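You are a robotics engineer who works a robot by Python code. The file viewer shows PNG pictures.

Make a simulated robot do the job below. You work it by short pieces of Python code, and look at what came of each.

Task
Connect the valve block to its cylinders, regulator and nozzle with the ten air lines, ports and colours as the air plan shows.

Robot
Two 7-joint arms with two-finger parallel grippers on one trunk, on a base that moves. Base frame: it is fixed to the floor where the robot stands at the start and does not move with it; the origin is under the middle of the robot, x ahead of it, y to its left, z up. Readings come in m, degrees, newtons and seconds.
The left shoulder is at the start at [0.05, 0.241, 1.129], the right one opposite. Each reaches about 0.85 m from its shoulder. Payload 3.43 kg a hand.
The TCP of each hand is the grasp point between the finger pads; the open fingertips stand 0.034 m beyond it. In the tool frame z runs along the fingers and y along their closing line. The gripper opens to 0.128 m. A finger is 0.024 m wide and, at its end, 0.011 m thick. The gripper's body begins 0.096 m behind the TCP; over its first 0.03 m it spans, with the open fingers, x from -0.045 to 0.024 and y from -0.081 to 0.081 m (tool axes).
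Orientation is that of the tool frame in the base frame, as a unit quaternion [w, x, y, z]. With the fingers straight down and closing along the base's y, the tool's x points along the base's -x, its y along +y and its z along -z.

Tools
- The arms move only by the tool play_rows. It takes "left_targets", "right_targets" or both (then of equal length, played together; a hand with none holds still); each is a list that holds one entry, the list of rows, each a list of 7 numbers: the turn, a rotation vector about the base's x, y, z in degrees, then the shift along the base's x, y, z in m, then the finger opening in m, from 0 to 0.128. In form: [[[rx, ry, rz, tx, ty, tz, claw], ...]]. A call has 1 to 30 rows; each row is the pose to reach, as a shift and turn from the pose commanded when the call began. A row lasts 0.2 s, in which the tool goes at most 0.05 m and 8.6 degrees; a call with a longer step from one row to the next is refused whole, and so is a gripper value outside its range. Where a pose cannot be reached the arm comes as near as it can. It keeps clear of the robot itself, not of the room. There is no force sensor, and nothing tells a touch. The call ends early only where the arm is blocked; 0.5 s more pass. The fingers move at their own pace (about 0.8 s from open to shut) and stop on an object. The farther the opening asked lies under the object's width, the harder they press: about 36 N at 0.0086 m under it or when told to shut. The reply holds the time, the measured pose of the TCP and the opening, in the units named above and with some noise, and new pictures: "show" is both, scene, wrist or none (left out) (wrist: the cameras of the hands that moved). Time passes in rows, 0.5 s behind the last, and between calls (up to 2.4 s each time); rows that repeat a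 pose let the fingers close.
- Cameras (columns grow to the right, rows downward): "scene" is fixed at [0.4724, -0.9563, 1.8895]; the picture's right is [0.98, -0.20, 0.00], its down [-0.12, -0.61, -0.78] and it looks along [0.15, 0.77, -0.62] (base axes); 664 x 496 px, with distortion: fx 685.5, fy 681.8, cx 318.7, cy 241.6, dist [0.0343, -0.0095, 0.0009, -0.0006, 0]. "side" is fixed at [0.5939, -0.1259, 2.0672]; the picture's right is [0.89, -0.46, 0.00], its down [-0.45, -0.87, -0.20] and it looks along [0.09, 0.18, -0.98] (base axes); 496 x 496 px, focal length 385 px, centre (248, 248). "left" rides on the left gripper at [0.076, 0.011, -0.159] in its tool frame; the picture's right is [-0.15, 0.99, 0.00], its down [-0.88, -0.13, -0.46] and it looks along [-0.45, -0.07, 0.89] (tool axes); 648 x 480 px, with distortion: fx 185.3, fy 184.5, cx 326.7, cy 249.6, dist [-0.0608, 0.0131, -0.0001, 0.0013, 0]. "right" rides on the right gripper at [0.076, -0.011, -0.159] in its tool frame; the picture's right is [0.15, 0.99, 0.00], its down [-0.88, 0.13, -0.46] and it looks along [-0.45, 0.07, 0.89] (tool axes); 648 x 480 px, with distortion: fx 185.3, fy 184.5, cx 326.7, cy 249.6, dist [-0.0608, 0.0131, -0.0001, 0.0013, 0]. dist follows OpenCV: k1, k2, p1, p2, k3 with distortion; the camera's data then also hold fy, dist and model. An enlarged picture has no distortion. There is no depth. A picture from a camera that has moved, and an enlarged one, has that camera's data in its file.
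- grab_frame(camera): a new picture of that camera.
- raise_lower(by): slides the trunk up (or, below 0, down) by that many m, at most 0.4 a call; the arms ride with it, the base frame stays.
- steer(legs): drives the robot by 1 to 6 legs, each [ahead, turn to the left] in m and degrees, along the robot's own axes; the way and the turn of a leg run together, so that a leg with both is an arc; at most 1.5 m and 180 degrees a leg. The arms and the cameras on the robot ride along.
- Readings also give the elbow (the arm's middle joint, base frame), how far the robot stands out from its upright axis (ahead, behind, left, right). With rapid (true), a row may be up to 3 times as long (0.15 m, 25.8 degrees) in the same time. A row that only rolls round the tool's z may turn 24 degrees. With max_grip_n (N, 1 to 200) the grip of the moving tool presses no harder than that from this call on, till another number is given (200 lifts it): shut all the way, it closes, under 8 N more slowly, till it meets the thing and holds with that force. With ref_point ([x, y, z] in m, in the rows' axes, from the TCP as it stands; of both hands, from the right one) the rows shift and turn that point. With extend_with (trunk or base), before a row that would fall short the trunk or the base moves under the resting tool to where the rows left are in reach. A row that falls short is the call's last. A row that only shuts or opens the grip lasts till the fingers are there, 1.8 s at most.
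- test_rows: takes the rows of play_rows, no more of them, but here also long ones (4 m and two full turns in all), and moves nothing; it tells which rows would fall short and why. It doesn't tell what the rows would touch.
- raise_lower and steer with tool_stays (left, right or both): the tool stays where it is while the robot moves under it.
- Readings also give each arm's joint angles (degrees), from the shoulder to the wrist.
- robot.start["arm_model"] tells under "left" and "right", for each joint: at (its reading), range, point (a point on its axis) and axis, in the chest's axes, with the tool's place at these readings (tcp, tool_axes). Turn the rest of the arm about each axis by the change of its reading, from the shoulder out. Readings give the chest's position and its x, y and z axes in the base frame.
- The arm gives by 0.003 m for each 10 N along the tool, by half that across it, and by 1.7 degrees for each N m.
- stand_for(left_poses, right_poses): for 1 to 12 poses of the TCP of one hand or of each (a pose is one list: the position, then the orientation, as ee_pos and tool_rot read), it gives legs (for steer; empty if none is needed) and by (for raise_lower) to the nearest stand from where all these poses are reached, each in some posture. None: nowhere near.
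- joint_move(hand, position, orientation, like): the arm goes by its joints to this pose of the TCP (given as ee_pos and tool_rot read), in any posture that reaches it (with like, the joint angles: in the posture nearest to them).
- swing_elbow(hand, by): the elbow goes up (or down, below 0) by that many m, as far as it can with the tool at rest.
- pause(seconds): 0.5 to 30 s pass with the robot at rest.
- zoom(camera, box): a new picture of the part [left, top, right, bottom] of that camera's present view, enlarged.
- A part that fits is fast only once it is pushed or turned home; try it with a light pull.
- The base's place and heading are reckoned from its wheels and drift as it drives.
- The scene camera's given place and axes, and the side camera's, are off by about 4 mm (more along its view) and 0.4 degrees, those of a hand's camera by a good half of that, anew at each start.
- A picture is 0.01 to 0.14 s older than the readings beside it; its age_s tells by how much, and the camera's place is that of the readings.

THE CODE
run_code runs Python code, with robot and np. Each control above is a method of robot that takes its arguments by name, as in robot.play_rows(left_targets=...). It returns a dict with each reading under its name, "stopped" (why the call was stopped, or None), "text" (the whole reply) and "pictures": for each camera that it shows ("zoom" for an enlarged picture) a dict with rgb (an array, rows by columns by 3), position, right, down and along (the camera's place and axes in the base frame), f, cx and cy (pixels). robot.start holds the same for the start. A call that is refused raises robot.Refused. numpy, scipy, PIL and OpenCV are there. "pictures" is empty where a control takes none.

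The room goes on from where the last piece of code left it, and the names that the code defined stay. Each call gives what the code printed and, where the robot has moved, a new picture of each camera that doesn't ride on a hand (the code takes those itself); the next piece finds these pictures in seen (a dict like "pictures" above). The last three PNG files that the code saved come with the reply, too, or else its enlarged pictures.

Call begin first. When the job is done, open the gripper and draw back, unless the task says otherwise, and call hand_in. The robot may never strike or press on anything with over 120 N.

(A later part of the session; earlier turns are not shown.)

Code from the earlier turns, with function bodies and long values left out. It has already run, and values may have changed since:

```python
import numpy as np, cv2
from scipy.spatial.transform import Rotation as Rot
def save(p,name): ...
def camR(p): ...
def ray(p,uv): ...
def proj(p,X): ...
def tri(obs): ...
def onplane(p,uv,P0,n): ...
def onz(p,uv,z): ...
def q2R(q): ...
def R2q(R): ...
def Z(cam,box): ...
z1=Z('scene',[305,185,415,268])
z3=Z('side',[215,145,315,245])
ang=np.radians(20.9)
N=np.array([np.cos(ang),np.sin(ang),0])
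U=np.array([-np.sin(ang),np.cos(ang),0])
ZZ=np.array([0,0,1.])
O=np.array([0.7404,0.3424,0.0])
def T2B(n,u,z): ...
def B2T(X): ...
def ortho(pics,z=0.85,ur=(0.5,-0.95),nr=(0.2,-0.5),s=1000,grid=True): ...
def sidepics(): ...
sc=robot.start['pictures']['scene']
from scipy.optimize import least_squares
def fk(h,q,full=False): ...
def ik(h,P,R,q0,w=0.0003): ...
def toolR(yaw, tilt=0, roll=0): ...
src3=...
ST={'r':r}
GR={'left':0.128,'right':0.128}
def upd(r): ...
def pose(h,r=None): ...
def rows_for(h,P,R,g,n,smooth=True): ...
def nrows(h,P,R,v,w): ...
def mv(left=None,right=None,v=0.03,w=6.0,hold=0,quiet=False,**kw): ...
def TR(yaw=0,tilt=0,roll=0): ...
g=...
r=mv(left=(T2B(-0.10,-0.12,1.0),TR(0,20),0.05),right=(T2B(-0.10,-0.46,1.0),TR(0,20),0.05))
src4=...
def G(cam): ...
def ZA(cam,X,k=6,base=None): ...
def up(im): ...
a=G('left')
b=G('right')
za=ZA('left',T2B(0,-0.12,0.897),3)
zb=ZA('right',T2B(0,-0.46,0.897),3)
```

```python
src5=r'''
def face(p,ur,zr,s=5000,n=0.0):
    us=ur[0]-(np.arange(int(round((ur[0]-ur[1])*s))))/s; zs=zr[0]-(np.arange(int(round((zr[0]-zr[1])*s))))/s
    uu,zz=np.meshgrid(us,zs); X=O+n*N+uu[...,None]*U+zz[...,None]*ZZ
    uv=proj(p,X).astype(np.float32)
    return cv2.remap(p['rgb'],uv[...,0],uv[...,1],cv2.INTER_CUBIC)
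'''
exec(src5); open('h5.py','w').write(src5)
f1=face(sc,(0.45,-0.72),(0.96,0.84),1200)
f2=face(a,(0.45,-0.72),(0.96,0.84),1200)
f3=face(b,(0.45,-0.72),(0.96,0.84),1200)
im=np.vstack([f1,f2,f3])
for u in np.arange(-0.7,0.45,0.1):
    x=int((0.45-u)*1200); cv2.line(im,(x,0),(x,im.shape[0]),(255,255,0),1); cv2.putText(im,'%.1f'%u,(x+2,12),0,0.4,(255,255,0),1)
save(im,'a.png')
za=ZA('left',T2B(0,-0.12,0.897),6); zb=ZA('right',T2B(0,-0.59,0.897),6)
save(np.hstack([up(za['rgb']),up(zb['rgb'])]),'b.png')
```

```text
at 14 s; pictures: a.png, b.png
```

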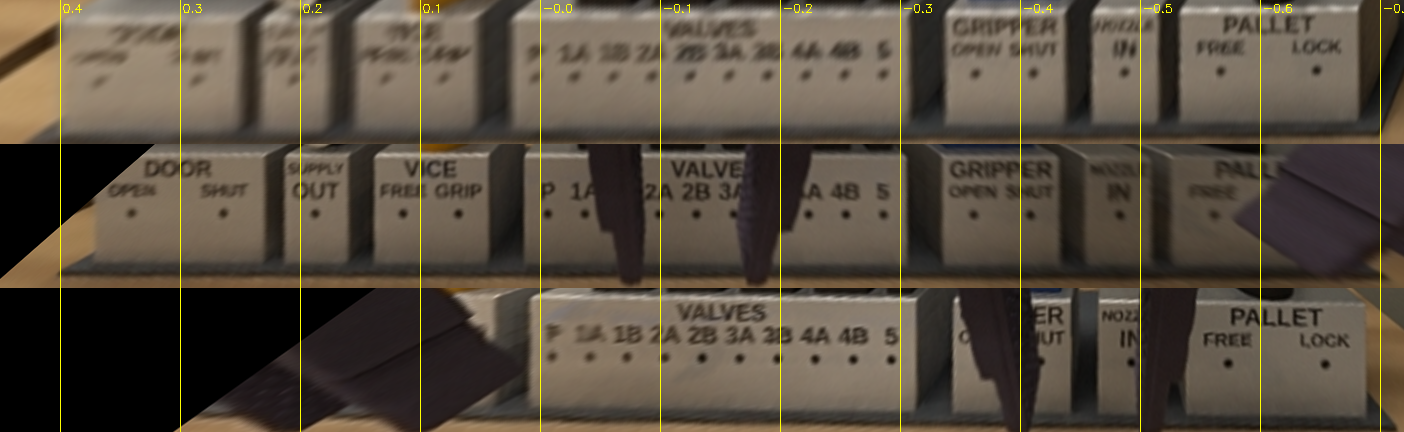

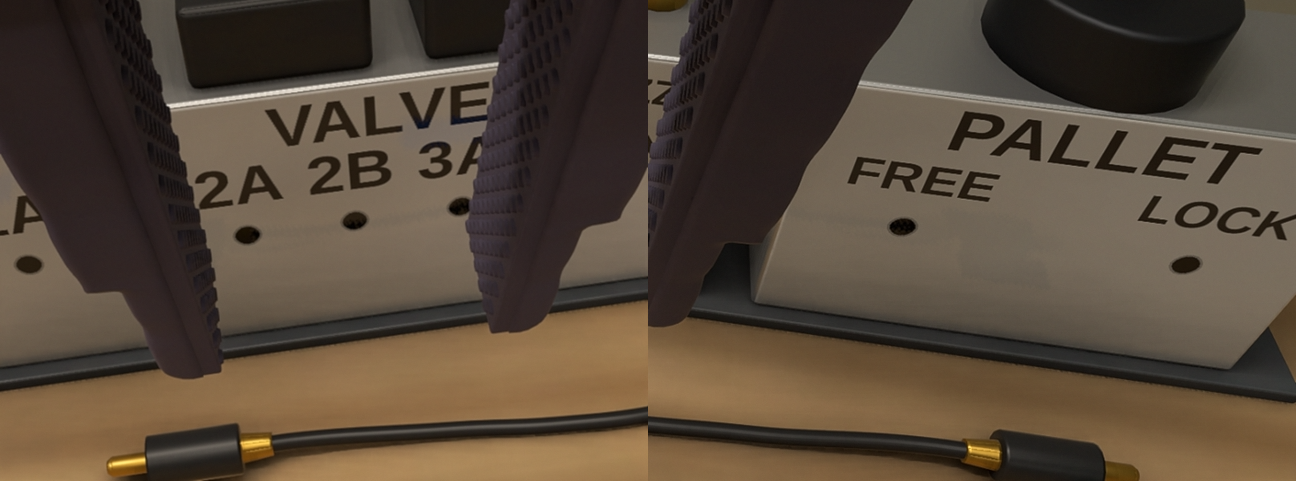

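```python
views=[]
def snap(h,us):
    b=G(h); out=[]
    for u in us:
        X=T2B(0,u,0.897); c=proj(b,X)
        if 60<c[0]<590 and 60<c[1]<330: out.append(ZA(h,X,3.5,b))
    return out
cal=[(-0.10,0.0,0.97,0,20,0),(-0.07,0.03,0.94,0,20,0),(-0.08,0.06,0.96,25,15,0),(-0.08,-0.03,0.96,-25,15,0),(-0.07,0.0,0.95,0,35,0),(-0.10,0.0,0.98,0,25,15),(-0.10,0.0,0.98,0,25,-15),(-0.07,-0.04,1.04,0,5,0),(-0.18,0.0,0.98,0,35,0),(-0.12,0.10,1.0,40,25,0),(-0.12,0.02,1.0,-30,25,0),(-0.06,0.14,0.95,0,15,0)]
for n,du,z,yaw,tilt,roll in cal:
    ul=-0.08+du; ur_=-0.46-du
    r=mv(left=(T2B(n,ul,z),TR(yaw,tilt,roll),0.11),right=(T2B(n,ur_,z),TR(-yaw,tilt,-roll),0.11),quiet=True)
    r=upd(robot.pause(seconds=0.5))
    for h,u in (('left',ul),('right',ur_)):
        for p in snap(h,[u+0.17,u,u-0.17]): views.append((h,p,pose(h)))
print(len(views))
save(np.vstack([np.hstack([cv2.resize(up(views[i*4+j][1]['rgb']),(324,240)) for j in range(4)]) for i in range(0,16,6)]),'a.png')
```

```text
72
at 40 s; pictures: scene, side, a.png
```

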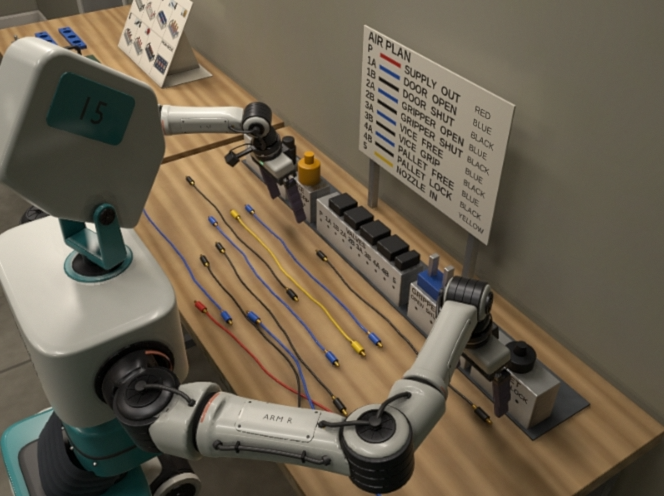

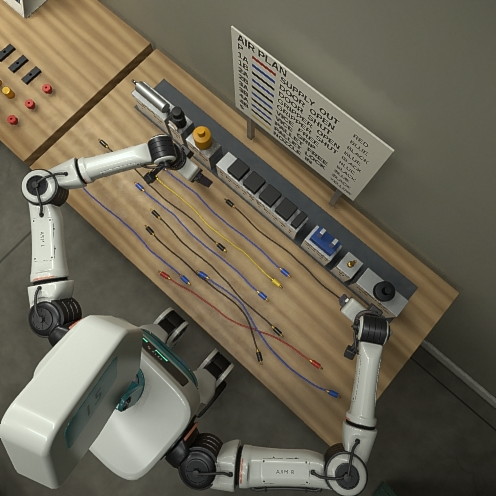

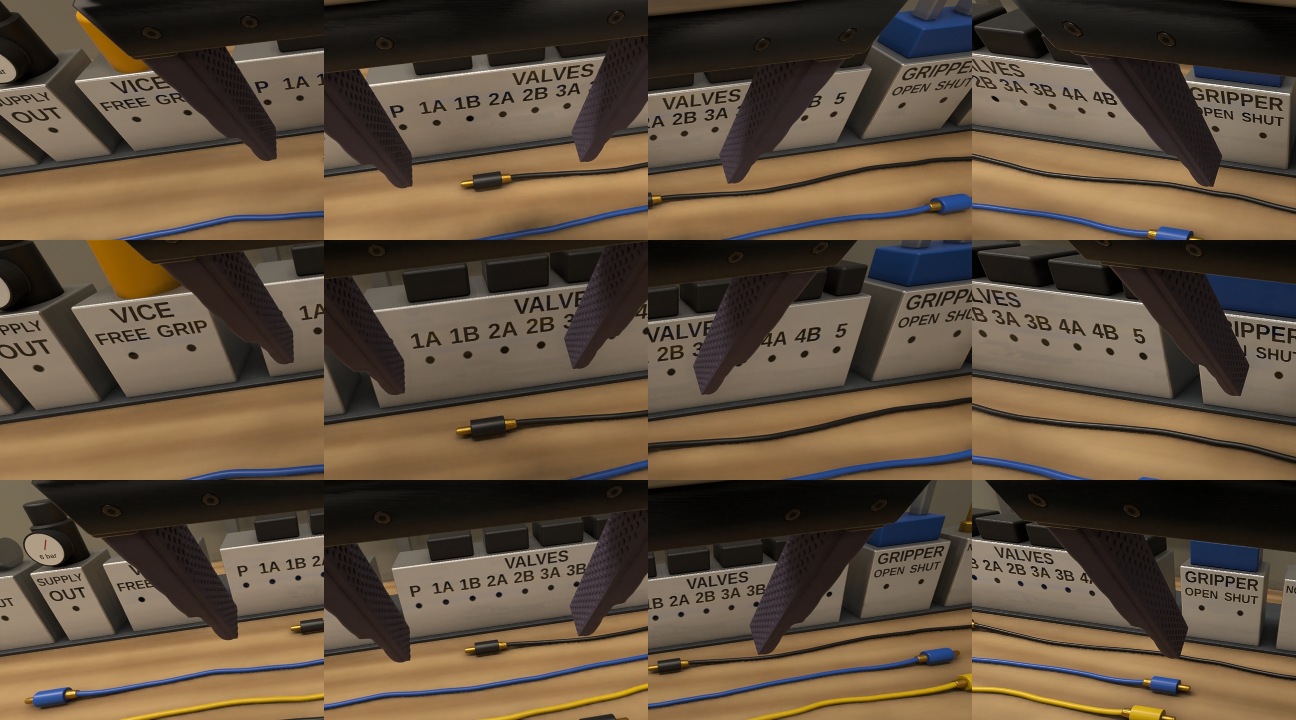

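```python
src6=r'''
PU={'DOOR OPEN':0.355,'DOOR SHUT':0.275,'SUPPLY':0.197,'VICE FREE':0.122,'VICE GRIP':0.074,'P':0,'1A':-0.032,'1B':-0.064,'2A':-0.096,'2B':-0.128,'3A':-0.16,'3B':-0.192,'4A':-0.224,'4B':-0.256,'5':-0.288,'GRIP OPEN':-0.365,'GRIP SHUT':-0.413,'NOZZLE':-0.489,'PAL FREE':-0.569,'PAL LOCK':-0.649}
PZ=0.897
def PB(name): return T2B(0,PU[name],PZ)
def findhole(p,name,win=0.016,s=5000,dbg=False):
    u=PU[name]; H,W=p['rgb'].shape[:2]; c=proj(p,PB(name))
    if not(10<c[0]<W-10 and 10<c[1]<H-10): return None
    im=face(p,(u+win,u-win),(PZ+win,PZ-win),s); g=cv2.GaussianBlur(im.astype(np.float32).mean(2),(0,0),1.0)
    bg=np.percentile(g,75)
    if bg<60: return None
    best=None
    n,lab,st,ce=cv2.connectedComponentsWithStats((g<0.62*bg).astype(np.uint8))
    for i in range(1,n):
        x,y,w,h,a=st[i]
        if x==0 or y==0 or x+w>=g.shape[1] or y+h>=g.shape[0]: continue
        d=2*np.sqrt(a/np.pi)/s
        if not(0.0058<d<0.0085) or not(0.85<w/h<1.18) or a/(w*h)<0.7: continue
        cn=max(cv2.findContours((lab==i).astype(np.uint8),cv2.RETR_EXTERNAL,cv2.CHAIN_APPROX_NONE)[0],key=len)
        (ex,ey),(e1,e2),_=cv2.fitEllipse(cn)
        if max(e1,e2)/min(e1,e2)>1.16: continue
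        dist=np.hypot(ex-win*s,ey-win*s)
        if best is None or dist<best[0]: best=(dist,ex,ey,d)
    if best is None: return None
    X=T2B(0,u+win-best[1]/s,PZ+win-best[2]/s)
    return proj(p,X),X,best[3]
'''
exec(src6); open('h6.py','w').write(src6)
obs=[]
for i,(h,p,ps) in enumerate(views):
    for name in PU:
        f=findhole(p,name)
        if f is not None: obs.append((i,h,name,f[0],f[2]))
print(len(obs),np.median([o[4] for o in obs]))
names=list(PU)
def corr(p,c):
    R=camR(p); q=dict(p); q['position']=np.array(p['position'])+R@c[:3]; R2=R@Rot.from_rotvec(c[3:]).as_matrix()
    q['right'],q['down'],q['along']=R2.T; return q
def res(x,full=False):
    cs={'left':x[:6],'right':x[6:12]}; a=ang+x[14]; n_=np.array([np.cos(a),np.sin(a),0]); u_=np.array([-n_[1],n_[0],0])
    out=[]; cp={}
    for i,h,name,uv,d in obs:
        if i not in cp: cp[i]=corr(views[i][1],cs[h])
        X=O+x[12]*N+(PU[name]+x[15+names.index(name)])*u_+(PZ+x[13])*ZZ
        dist=(X-cp[i]['position'])@cp[i]['along']
        out.append((proj(cp[i],X)-uv)*dist/cp[i]['f']*1000)
    out=np.array(out)
    if full: return out
    return np.r_[out.ravel(),x[:3]*50,x[6:9]*50,x[3:6]*30,x[9:12]*30,x[15:]*5]
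s=least_squares(res,np.zeros(15+len(names)),loss='soft_l1',f_scale=0.3,x_scale=1e-3)
x=s.x; e=res(x,True)
print('left',x[:3]*1e3,np.degrees(x[3:6])); print('right',x[6:9]*1e3,np.degrees(x[9:12])); print('dn,dz,dyaw',x[12]*1e3,x[13]*1e3,np.degrees(x[14]))
print({k:round(PU[k]+x[15+i],4) for i,k in enumerate(names)})
print('rms',np.sqrt((e**2).mean(0)),np.percentile(np.linalg.norm(e,axis=1),[50,90,99]))
for h in ('left','right'):
    print(h,[np.round(np.mean([e[j] for j,o in enumerate(obs) if o[0]//6==k and o[1]==h],0),2).tolist() for k in range(12)])
```

```text
325 0.0071222091700713815
left [-2.0358 -1.3606 -6.7599] [-0.1126 -0.0259  0.0966]
right [ 0.692  -2.0783  1.2317] [-0.442   0.1191 -0.2452]
dn,dz,dyaw 2.122194721573113 2.353627784330789 -0.24626012476491743
{'DOOR OPEN': np.float64(0.3573), 'DOOR SHUT': np.float64(0.279), 'SUPPLY': np.float64(0.1989), 'VICE FREE': np.float64(0.1228), 'VICE GRIP': np.float64(0.0746), 'P': np.float64(-0.0026), '1A': np.float64(-0.0347), '1B': np.float64(-0.0666), '2A': np.float64(-0.0985), '2B': np.float64(-0.1307), '3A': np.float64(-0.1626), '3B': np.float64(-0.1947), '4A': np.float64(-0.227), '4B': np.float64(-0.2591), '5': np.float64(-0.2911), 'GRIP OPEN': np.float64(-0.3678), 'GRIP SHUT': np.float64(-0.4158), 'NOZZLE': np.float64(-0.4914), 'PAL FREE': np.float64(-0.5711), 'PAL LOCK': np.float64(-0.6509)}
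rms [0.6815 0.6151] [0.7244 1.356  2.2742]
left [[0.23, 0.1], [0.12, 0.44], [0.54, 0.22], [-0.47, -0.36], [0.71, -1.09], [0.56, -0.22], [-0.02, -0.97], [-0.77, 0.57], [-0.2, -0.4], [-0.1, -0.17], [0.25, 0.64], [-0.36, 0.57]]
right [[-0.68, 0.03], [0.13, -0.77], [0.1, 0.56], [1.09, 1.19], [0.67, -0.39], [-0.24, -0.43], [1.59, -0.42], [0.15, -0.34], [-0.09, 0.61], [-0.89, -0.39], [-0.58, 0.64], [-0.46, 1.33]]
at 40 s; pictures: none, as the robot has not moved
```

```python
CC={'left':x[:6].copy(),'right':x[6:12].copy()}
O=O+x[12]*N; PZ=PZ+x[13]; ang=ang+x[14]
N=np.array([np.cos(ang),np.sin(ang),0]); U=np.array([-np.sin(ang),np.cos(ang),0])
PU={k:float(PU[k]+x[15+i]) for i,k in enumerate(names)}
def G(cam):
    p=robot.grab_frame(camera=cam)['pictures'][cam]
    return corr(p,CC[cam]) if cam in CC else p
def Z(cam,box):
    p=robot.zoom(camera=cam,box=[float(b) for b in box])['pictures']['zoom']
    return corr(p,CC[cam]) if cam in CC else p
def brass(rgb):
    hsv=cv2.cvtColor(rgb,cv2.COLOR_RGB2HSV).astype(int)
    return hsv
tiles=[]
for i,(h,p,ps) in enumerate(views):
    if h=='left' and i%6==1:
        q=corr(p,CC[h]); tiles.append(ortho([q],z=0.856,ur=(-0.035,-0.11),nr=(-0.025,-0.06),s=4000,grid=False))
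print([t.shape for t in tiles][:2])
im=np.vstack([np.hstack(tiles[j*4:j*4+4]) for j in range(3)])
hh,ww=tiles[0].shape[:2]
for j in range(3): cv2.line(im,(0,j*hh+hh//2),(im.shape[1],j*hh+hh//2),(0,255,255),1)
save(im,'a.png')
```

```text
[(139, 300, 3), (139, 300, 3)]
at 40 s; pictures: a.png
```

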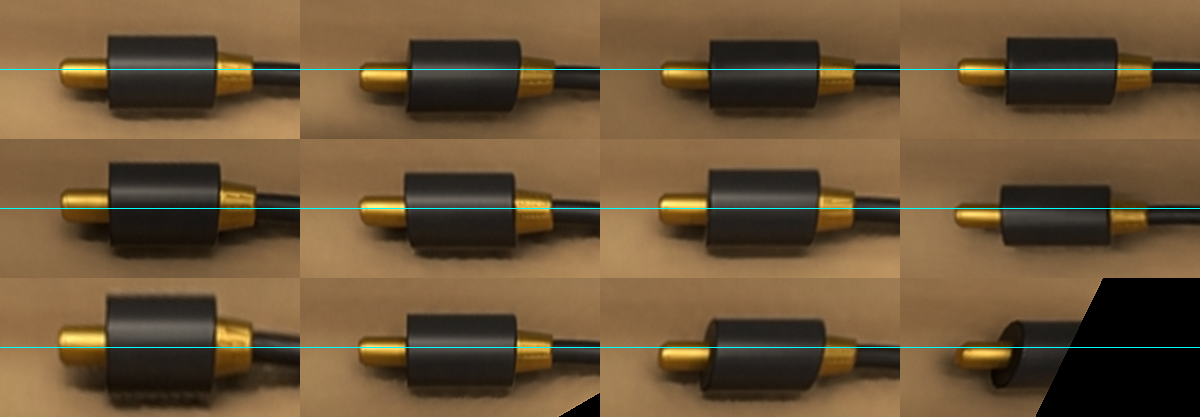

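```python
src7=r'''
ZT=0.849; RB=0.007; TILT=13.
def colmask(rgb,col):
    hsv=cv2.cvtColor(cv2.GaussianBlur(rgb,(0,0),1.0),cv2.COLOR_RGB2HSV).astype(int); H,S,V=hsv[...,0],hsv[...,1],hsv[...,2]
    r,g,b=[cv2.GaussianBlur(rgb[...,i].astype(np.float32),(0,0),1.0) for i in range(3)]
    if col=='K': return ((r-b)<14)&((b-r)<14)&(V>3)&~((b-g>3.5)&(r-g>3.5))
    if col=='B': return (b>r+14)&(b>g+4)
    if col=='R': return (r>2.0*g)&(r>1.7*b)&(r>40)
    if col=='Y': return (H>=21)&(H<=35)&(S>140)&(g>0.77*r)
def findplug(p,col,n,u,yaw,win=0.04,s=4000,z=None):
    z=ZT+RB if z is None else z
    im=ortho([p],z=z,ur=(u+win,u-win),nr=(n+win,n-win),s=s,grid=False)
    m=colmask(im,col).astype(np.uint8); m=cv2.morphologyEx(m,cv2.MORPH_CLOSE,cv2.getStructuringElement(cv2.MORPH_ELLIPSE,(9,9)))
    m=cv2.morphologyEx(m,cv2.MORPH_OPEN,cv2.getStructuringElement(cv2.MORPH_ELLIPSE,(41,41)))
    k,lab,st,ce=cv2.connectedComponentsWithStats(m); c=im.shape[0]/2
    cand=[i for i in range(1,k) if 280<st[i,4]/16<620]
    if not cand: return None,im
    i=min(cand,key=lambda i:np.hypot(*(ce[i]-c))); ys,xs=np.nonzero(lab==i)
    w,v=np.linalg.eigh(np.cov(xs,ys)); d=v[:,1]; a=np.degrees(np.arctan2(-d[0],-d[1]))
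    a=yaw+((a-yaw+90)%180-90); sc_=2*win/(im.shape[0]-1)
    out=(n+win-ys.mean()*sc_,u+win-xs.mean()*sc_,a)
    cv2.drawContours(im,cv2.findContours((lab==i).astype(np.uint8),cv2.RETR_EXTERNAL,cv2.CHAIN_APPROX_NONE)[0],-1,(0,255,0),1)
    dd=np.array([-np.sin(np.radians(a)),-np.cos(np.radians(a))]); c0=np.array([xs.mean(),ys.mean()])
    cv2.arrowedLine(im,tuple(int(t) for t in c0),tuple(int(t) for t in c0+dd*0.026*s),(0,255,255),1)
    return out,im
def pickpose(n,u,yaw,lift=0.0,tilt=None,roll=0,back=0.0):
    # rear corner of the fingertips is 'lift' above the table; front corner 4 mm behind the barrel's front
    t=np.radians(TILT if tilt is None else tilt); R=TR(yaw,np.degrees(t),roll); a=np.radians(yaw); d=np.cos(a)*N+np.sin(a)*U
    tipc=T2B(n,u,ZT+lift+0.012*np.sin(t))+d*(0.010-back-0.012*np.cos(t))
    return tipc-0.034*R[:,2],R
def look(h,col,pl,k=5):
    p=ZA(h,T2B(pl[0],pl[1],ZT+RB),k); f,im=findplug(p,col,*pl)
    print(h,'plug',None if f is None else np.round(f,4)); return f,im,p
'''
exec(src7); open('h7.py','w').write(src7)
PL={'left':(-0.043,-0.075,90),'right':(-0.043,-0.617,-90)}
r=mv(left=(T2B(-0.10,-0.06,0.99),TR(90,TILT),0.04),right=(T2B(-0.10,-0.60,0.99),TR(-90,TILT),0.04))
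z=G('left'); z2=G('right')
save(np.hstack([up(z['rgb']),up(z2['rgb'])]),'a.png')
zs=Z('side',[100,70,260,230]); zc=Z('scene',[225,110,345,200]); save(zs,'b.png'); save(zc,'c.png')
```

```text
left T [-0.1021 -0.0596  0.9883] err mm [-2.1  0.4 -1.7] 0.4deg w 0.04 q [ 109   25 -104   75  -81   99  -43]
right T [-0.0994 -0.6007  0.9922] err mm [ 0.6 -0.7  2.2] 0.4deg w 0.0403 q [ 108   43 -102   78  -88  100  -57]
at 43 s; pictures: scene, side, a.png, b.png, c.png
```

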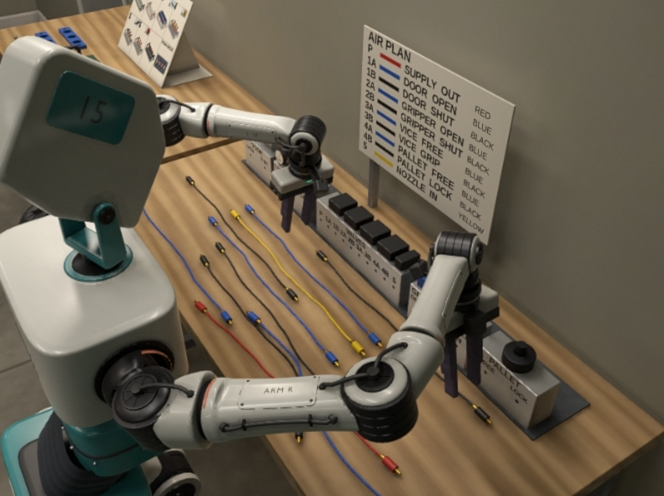

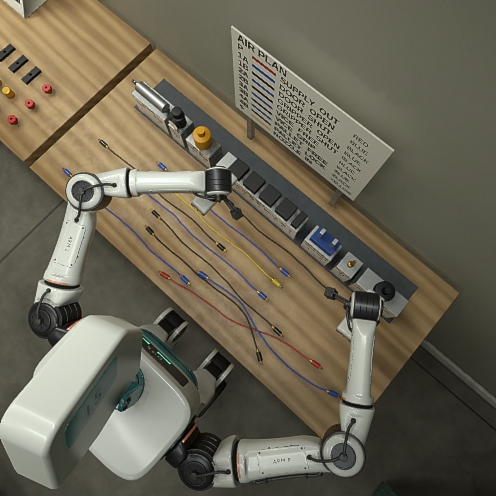

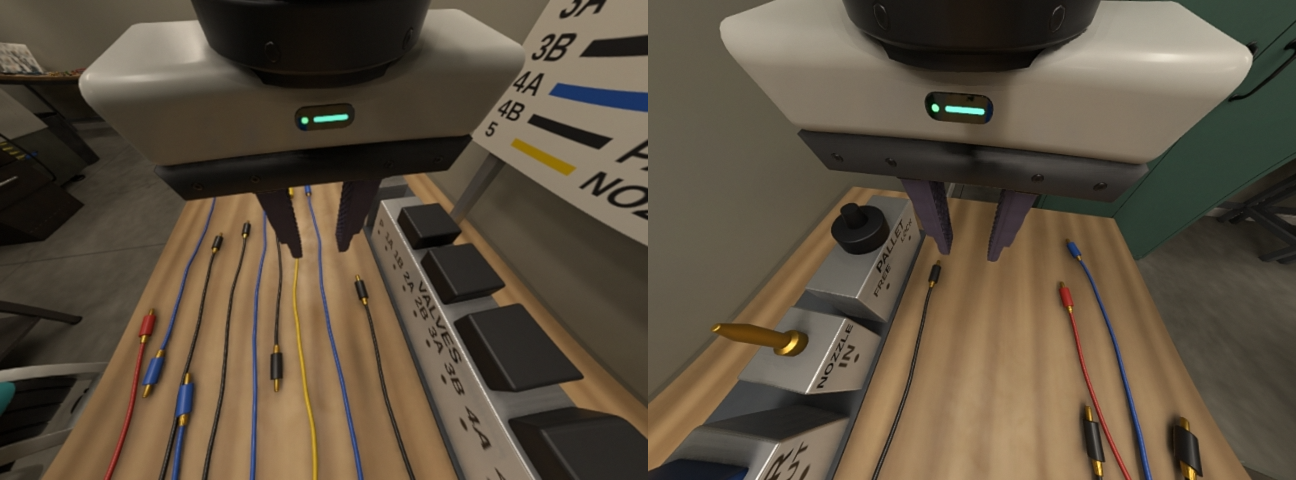

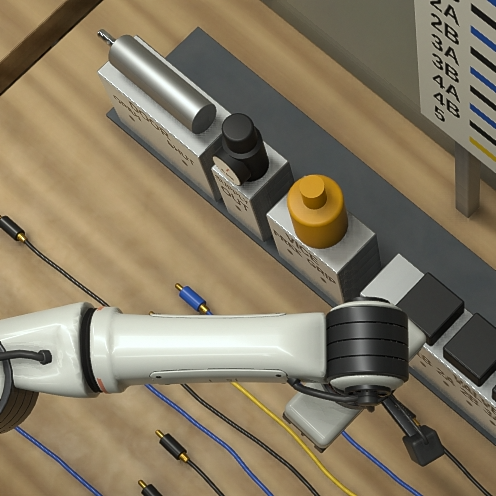

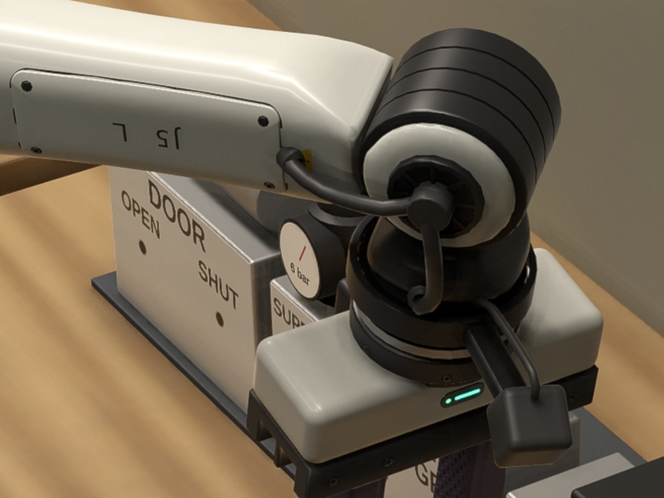

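```python
for nm,a_,b_ in (('coil FL',(144,83),(62,122)),('coil FR',(213,143),(117,165)),('coil BL',(248,43),(116,64))):
    X,e=tri([(z1,a_),(z3,b_)]); print(nm,B2T(X),e[0])
pr=Z('right',[380,170,620,350]); pl_=Z('left',[0,120,330,330])
fa=G('right')
im=np.hstack([pr['rgb'],pl_['rgb']]); save(im,'a.png')
s1=Z('scene',[400,240,570,420]); s2=Z('side',[295,215,415,335]); save(np.hstack([s1['rgb'][:496],s2['rgb']]),'b.png')
```

```text
coil FL [ 0.0024 -0.0258  0.9729] 0.0010543249281494318
coil FR [ 0.0057 -0.0687  0.9691] 0.0005533733087650095
coil BL [ 0.0523 -0.0246  0.973 ] 0.0013995132363110536
at 43 s; pictures: a.png, b.png
```

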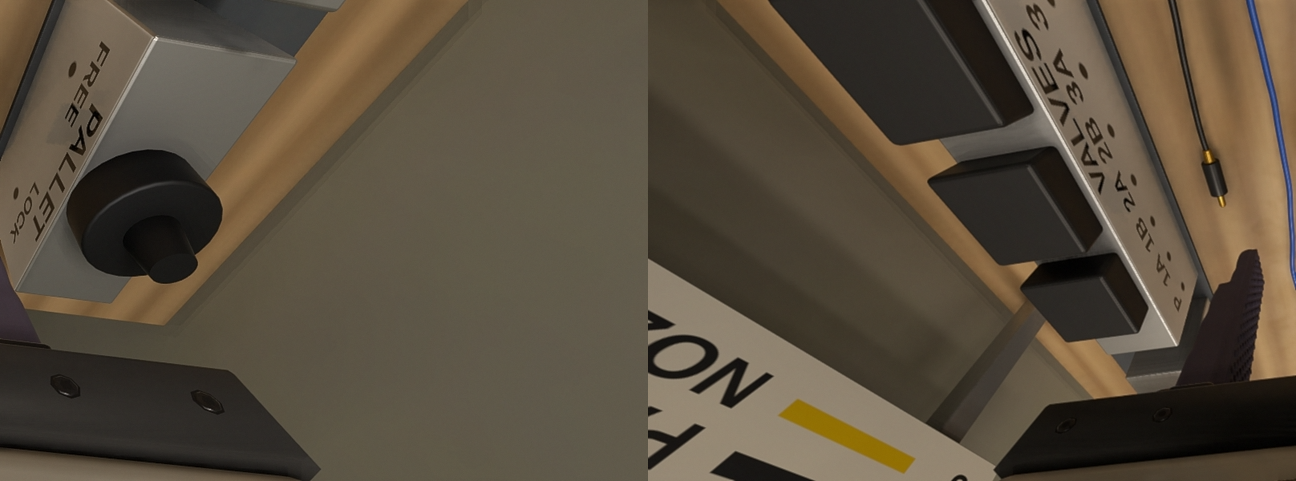

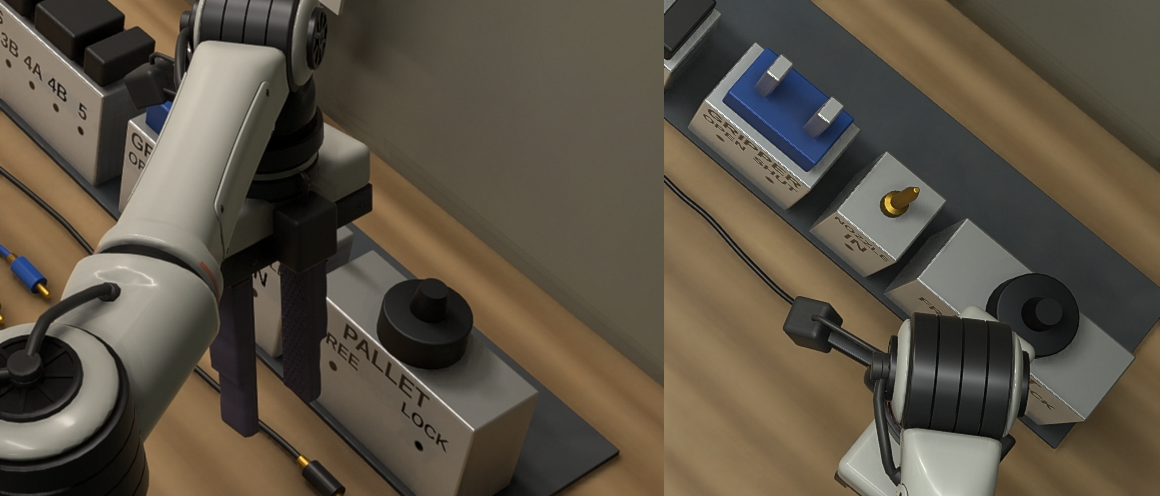

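```python
src8=r'''
def step(left=None,right=None,n=1,hold=0,**kw):
    # relative shifts in table axes (dn,du,dz) in mm
    args={}
    for h,d in (('left',left),('right',right)):
        if d is None: continue
        dp=(d[0]*N+d[1]*U+d[2]*ZZ)/1000
        rows=[[0.,0.,0.]+[float(t) for t in dp*(i+1)/n]+[GR[h]] for i in range(n)]
        args[h+'_targets']=[rows+[rows[-1]]*hold]
    r=upd(robot.play_rows(show='none',**args,**kw))
    if r['stopped']: print('STOPPED',r['stopped'])
    return r
def lowc(h):
    p,R=pose(h); w=ST['r'][h+'_gripper_width']/2+0.011
    c=[p+R@np.array([sx*0.012,sy*w,0.034]) for sx in(-1,1) for sy in (-1,1)]
    return min(c,key=lambda t:t[2])
def cornerpose(n,u,z,yaw=0,tilt=20):
    R=TR(yaw,tilt); return T2B(n,u,z)-R@np.array([0.012,0,0.034]),R
'''
exec(src8); open('h8.py','w').write(src8)
r=mv(left=(*cornerpose(-0.085,-0.02,0.93),0.0),right=(*cornerpose(-0.13,-0.56,0.93),0.0),hold=2)
r=mv(left=cornerpose(-0.085,-0.02,0.858),right=cornerpose(-0.13,-0.56,0.858),v=0.02)
for i in range(13):
    z0={h:lowc(h)[2] for h in GR}
    if i==0: act={'left':True,'right':True}
    step(**{h:(0,0,-1) for h in GR if act[h]})
    print([ (h,np.round(B2T(lowc(h))*1000,1).tolist()) for h in GR])
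    for h in GR:
        if act[h] and i>1 and z0[h]-lowc(h)[2]<0.0004: act[h]=False
    if not any(act.values()): break
```

```text
left T [-0.0839 -0.0209  0.9663] err mm [ 1.4 -0.9  0.2] 0.3deg w 0.0002 q [ 107   47 -102   97  -94   76 -129]
right T [-0.1308 -0.5609  0.9666] err mm [-0.5 -0.9  0.5] 0.2deg w 0.0 q [ 107   61 -100  109  -96   79 -131]
left T [-0.0858 -0.0196  0.8947] err mm [-0.4  0.4  0.6] 0.3deg w 0.0002 q [  99   48 -105   99 -102   68 -125]
right T [-0.131  -0.5595  0.8929] err mm [-0.6  0.5 -1.2] 0.3deg w 0.0 q [  99   62 -104  110 -104   70 -128]
[('left', [-84.7, -9.0, 858.3]), ('right', [-130.6, -548.1, 855.4])]
[('left', [-84.7, -9.0, 858.2]), ('right', [-130.5, -548.2, 855.3])]
[('left', [-84.0, -9.4, 857.3]), ('right', [-131.2, -547.4, 853.4])]
[('left', [-85.5, -8.9, 855.5]), ('right', [-129.4, -549.5, 853.8])]
[('left', [-84.9, -8.9, 854.4]), ('right', [-129.5, -549.5, 853.8])]
[('left', [-84.1, -7.5, 853.0]), ('right', [-129.5, -549.4, 853.8])]
[('left', [-85.5, -7.5, 853.0]), ('right', [-129.5, -549.5, 853.8])]
at 52 s; pictures: scene, side
```

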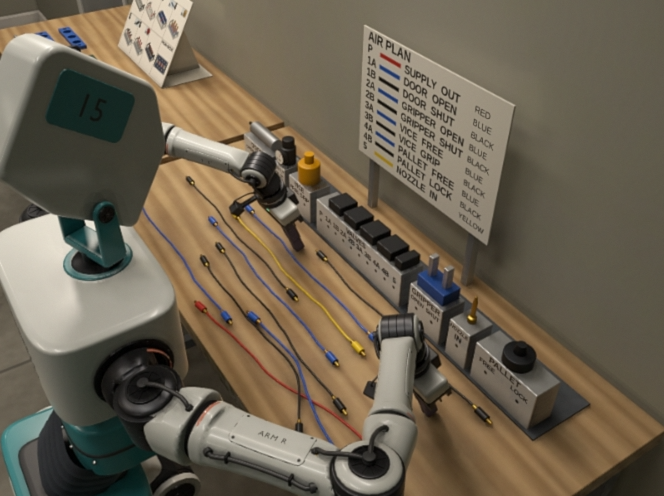

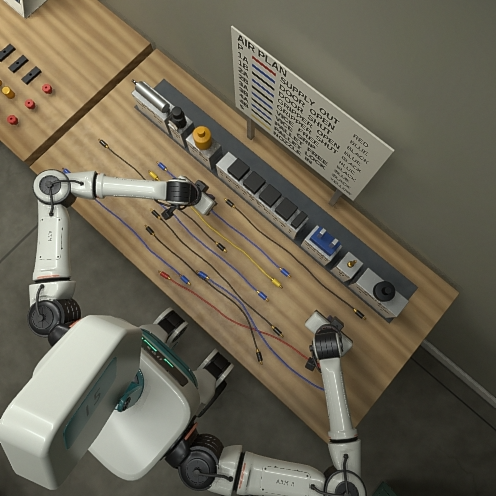

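```python
cz={'left':858.6-7,'right':856.8-4}
act={'left':True,'right':True}
for i in range(10):
    step(**{h:(0,0,-1) for h in GR if act[h]})
    for h in GR:
        if act[h]: cz[h]-=1
    print([ (h,round(cz[h],1),np.round(B2T(lowc(h))*1000,1).tolist()) for h in GR])
    for h in GR:
        if lowc(h)[2]*1000-cz[h]>3.0: act[h]=False
    if not any(act.values()): break
za=ZA('left',lowc('left'),6); zb=ZA('right',lowc('right'),6)
save(np.hstack([up(za['rgb']),up(zb['rgb'])]),'b.png')
step(left=(0,0,4),right=(0,0,4)); print([ (h,round(cz[h]+4,1),np.round(B2T(lowc(h))*1000,1).tolist()) for h in GR])
```

```text
[('left', 850.6, [-84.6, -7.0, 850.5]), ('right', 851.8, [-130.9, -548.8, 851.8])]
[('left', 849.6, [-84.6, -7.1, 850.5]), ('right', 850.8, [-131.1, -548.8, 850.4])]
[('left', 848.6, [-84.9, -8.6, 851.5]), ('right', 849.8, [-129.8, -549.0, 851.0])]
[('left', 847.6, [-84.9, -8.6, 851.5]), ('right', 848.8, [-129.6, -548.9, 851.1])]
[('left', 847.6, [-84.9, -8.6, 851.5]), ('right', 847.8, [-129.5, -548.9, 851.1])]
[('left', 851.6, [-85.6, -8.6, 852.0]), ('right', 851.8, [-130.6, -549.2, 852.1])]
at 55 s; pictures: scene, side, b.png
```

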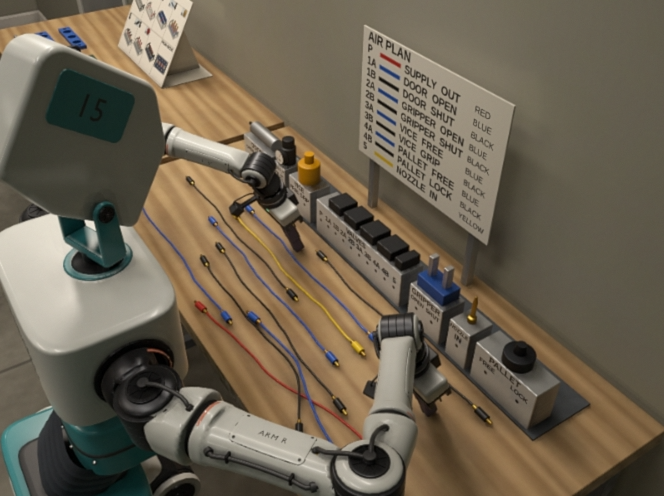

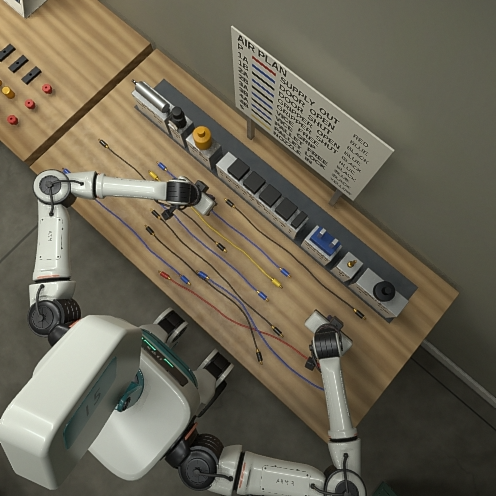

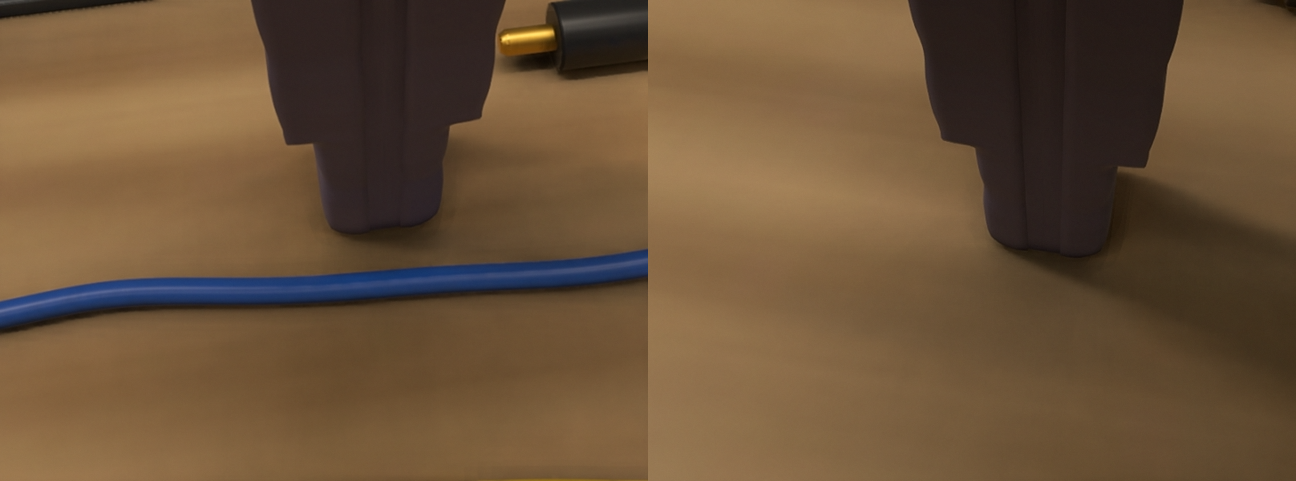

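```python
ZT=0.8505
r=mv(left=cornerpose(-0.087,-0.072,0.8525),right=cornerpose(-0.13,-0.56,0.89),v=0.02)
r=mv(left=cornerpose(-0.124,-0.072,0.852),v=0.008)
r=mv(left=cornerpose(-0.115,-0.072,0.885),v=0.02)
r=mv(left=cornerpose(-0.032,-0.078,0.885),right=cornerpose(-0.032,-0.617,0.885),v=0.02)
fl,il,_=look('left','K',PL['left']); fr,ir,_=look('right','K',PL['right'])
save(np.hstack([il,ir]),'a.png')
```

```text
left T [-0.0878 -0.073   0.8893] err mm [-0.4 -1.   0.7] 0.2deg w 0.0002 q [  98   40 -104   99 -103   70 -118]
right T [-0.1299 -0.5598  0.9258] err mm [ 0.5  0.2 -0.3] 0.2deg w 0.0 q [ 102   62 -101  110 -100   74 -130]
left T [-0.1232 -0.0705  0.8872] err mm [ 1.2  1.5 -0.9] 0.3deg w 0.0002 q [ 101   44 -107  108 -104   70 -113]
left T [-0.1161 -0.0721  0.9218] err mm [-0.7 -0.1  0.7] 0.4deg w 0.0002 q [ 104   43 -105  106  -99   73 -116]
left T [-0.0313 -0.078   0.9215] err mm [ 1.  -0.   0.4] 0.3deg w 0.0002 q [ 100   33 -103   83  -96   71 -128]
right T [-0.0329 -0.6151  0.9202] err mm [-0.5  1.9 -0.9] 0.5deg w 0.0 q [  99   53 -101   81  -94   69 -150]
left plug [-0.0438 -0.0761 89.6114]
right plug [ -0.0459  -0.6181 -89.7633]
at 60 s; pictures: scene, side, a.png
```

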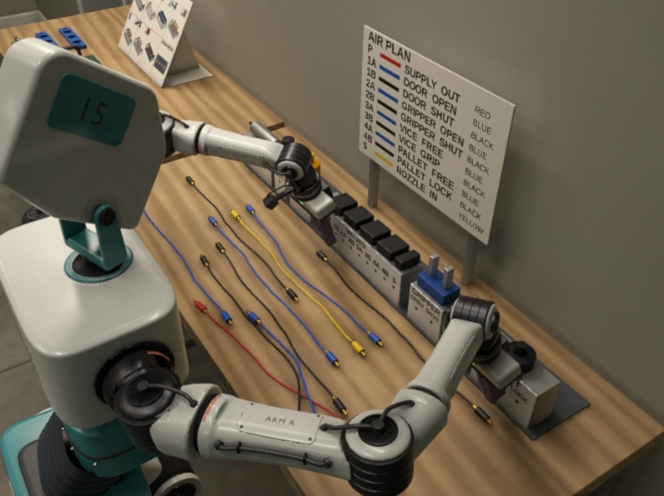

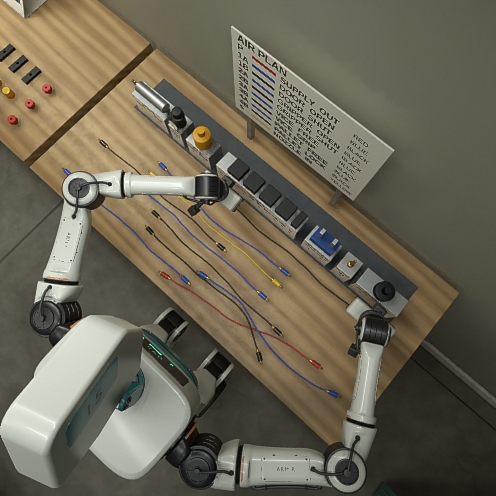

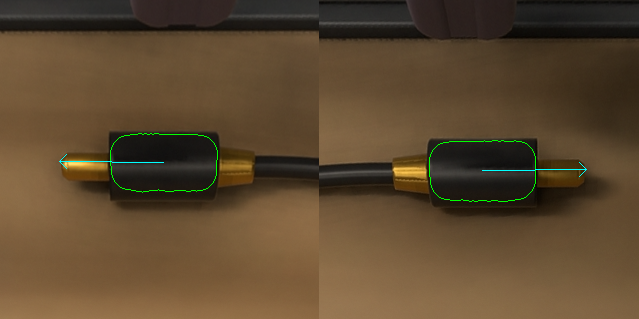

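```python
r=mv(left=cornerpose(-0.032,-0.078,0.853),right=cornerpose(-0.033,-0.617,0.853),v=0.01)
r=mv(left=cornerpose(-0.079,-0.078,0.853),right=cornerpose(-0.090,-0.617,0.853),v=0.006)
r=mv(left=cornerpose(-0.070,-0.078,0.90),right=cornerpose(-0.080,-0.617,0.90),v=0.02)
a=G('left'); b=G('right')
save(np.hstack([up(a['rgb']),up(b['rgb'])]),'a.png')
fl,il,_=look('left','K',(-0.088,-0.076,90)); fr,ir,_=look('right','K',(-0.1,-0.618,-90))
save(np.hstack([il,ir]),'b.png')
```

```text
left T [-0.0327 -0.0783  0.8896] err mm [-0.3 -0.3  0.5] 0.2deg w 0.0002 q [  98   33 -105   84  -99   68 -126]
right T [-0.0332 -0.617   0.8896] err mm [0.1 0.  0.5] 0.3deg w 0.0 q [  98   52 -105   81  -94   64 -149]
left T [-0.0799 -0.0769  0.8893] err mm [-0.5  1.1  0.2] 0.2deg w 0.0002 q [  99   39 -106   96 -102   69 -119]
right T [-0.089  -0.6194  0.8887] err mm [ 1.4 -2.4 -0.4] 0.4deg w 0.0 q [  99   62 -106   96  -98   66 -143]
left T [-0.0709 -0.0789  0.9353] err mm [-0.5 -0.9 -0.8] 0.2deg w 0.0002 q [ 103   38 -103   94  -97   74 -123]
right T [-0.0802 -0.6159  0.9372] err mm [0.2 1.1 1.1] 0.4deg w 0.0 q [ 103   60 -102   94  -95   72 -145]
left plug [ -0.0905  -0.0808 109.6783]
right plug [  -0.0986   -0.6098 -112.5548]
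at 65 s; pictures: scene, side, a.png, b.png
```

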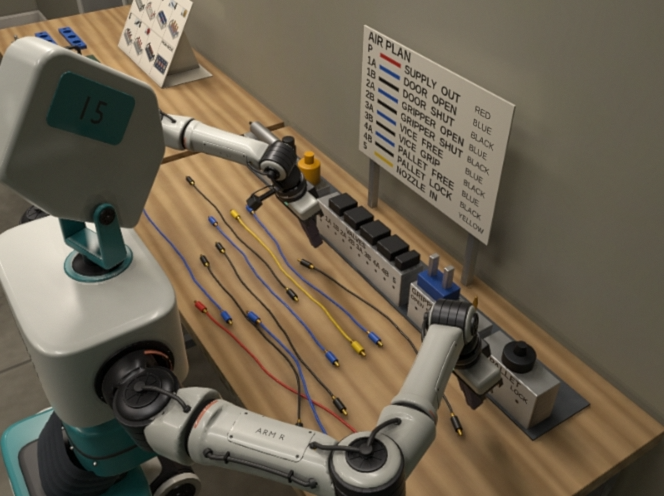

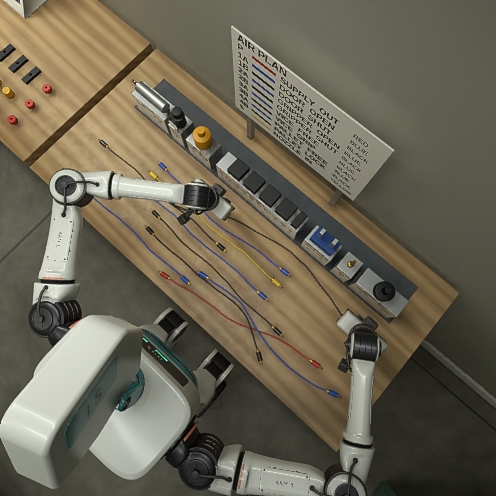

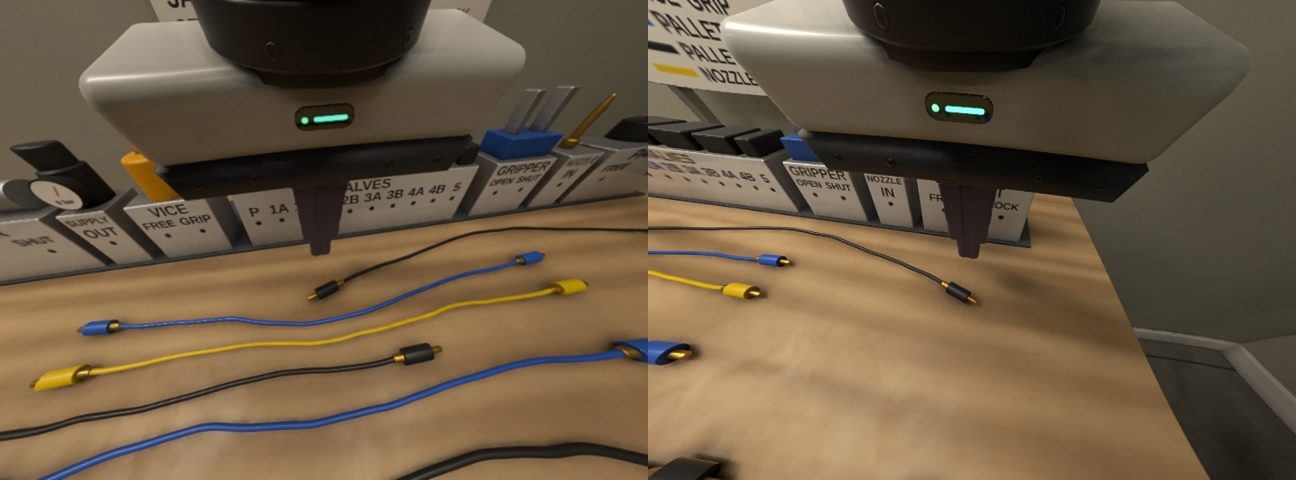

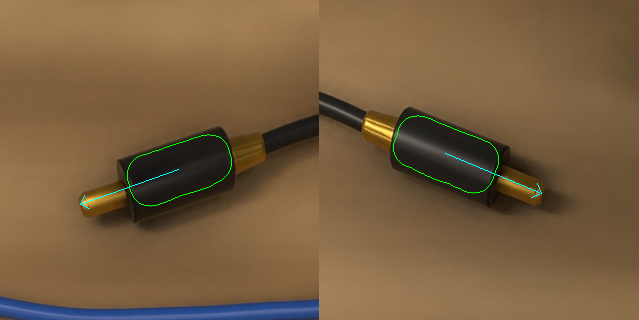

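```python
def colmask(rgb,col):
    hsv=cv2.cvtColor(cv2.GaussianBlur(rgb,(0,0),1.0),cv2.COLOR_RGB2HSV).astype(int); H,S,V=hsv[...,0],hsv[...,1],hsv[...,2]
    r,g,b=[cv2.GaussianBlur(rgb[...,i].astype(np.float32),(0,0),1.0) for i in range(3)]
    if col=='K': return ((r-b)<0.3*r+5)&((b-r)<14)&(V>3)&~((b-g>2.5)&(r-g>4.5))
    if col=='B': return (b>r+14)&(b>g+4)
    if col=='R': return (r>2.0*g)&(r>1.7*b)&(r>40)
    if col=='Y': return (H>=21)&(H<=35)&(S>140)&(g>0.77*r)
PL={'left':(fl[0]-0.001,fl[1],98),'right':(fr[0]-0.001,fr[1],-100)}
r=mv(left=(T2B(-0.11,-0.08,0.97),TR(0,TILT),0.03),right=(T2B(-0.11,-0.61,0.97),TR(0,TILT),0.03),quiet=True)
r=mv(left=(*pickpose(*PL['left'],lift=0.07),0.03),right=(*pickpose(*PL['right'],lift=0.07),0.03))
r=mv(left=pickpose(*PL['left'],lift=0.025),right=pickpose(*PL['right'],lift=0.025),v=0.02)
fl,il,pl_=look('left','K',PL['left']); fr,ir,pr=look('right','K',PL['right'])
save(np.hstack([il,ir]),'b.png'); save(np.hstack([up(pl_['rgb']),up(pr['rgb'])]),'a.png')
```

```text
left T [-0.0898 -0.0914  0.9556] err mm [ 0.4 -1.3 -0.7] 0.4deg w 0.0301 q [ 105   19 -105   68  -81   96  -35]
right T [-0.0978 -0.6024  0.957 ] err mm [ 0.1 -1.8  0.7] 0.2deg w 0.0299 q [ 105   42 -104   75  -88   98  -48]
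left T [-0.0897 -0.0898  0.9102] err mm [ 0.5  0.2 -1.1] 0.4deg w 0.0301 q [ 101   20 -107   70  -83   92  -34]
right T [-0.0969 -0.6006  0.9108] err mm [ 1.   0.  -0.5] 0.2deg w 0.0299 q [ 100   42 -105   77  -90   93  -46]
left plug [ -0.0914  -0.0773 112.6099]
right plug [  -0.098    -0.6107 -110.8428]
at 72 s; pictures: scene, side, b.png, a.png
```

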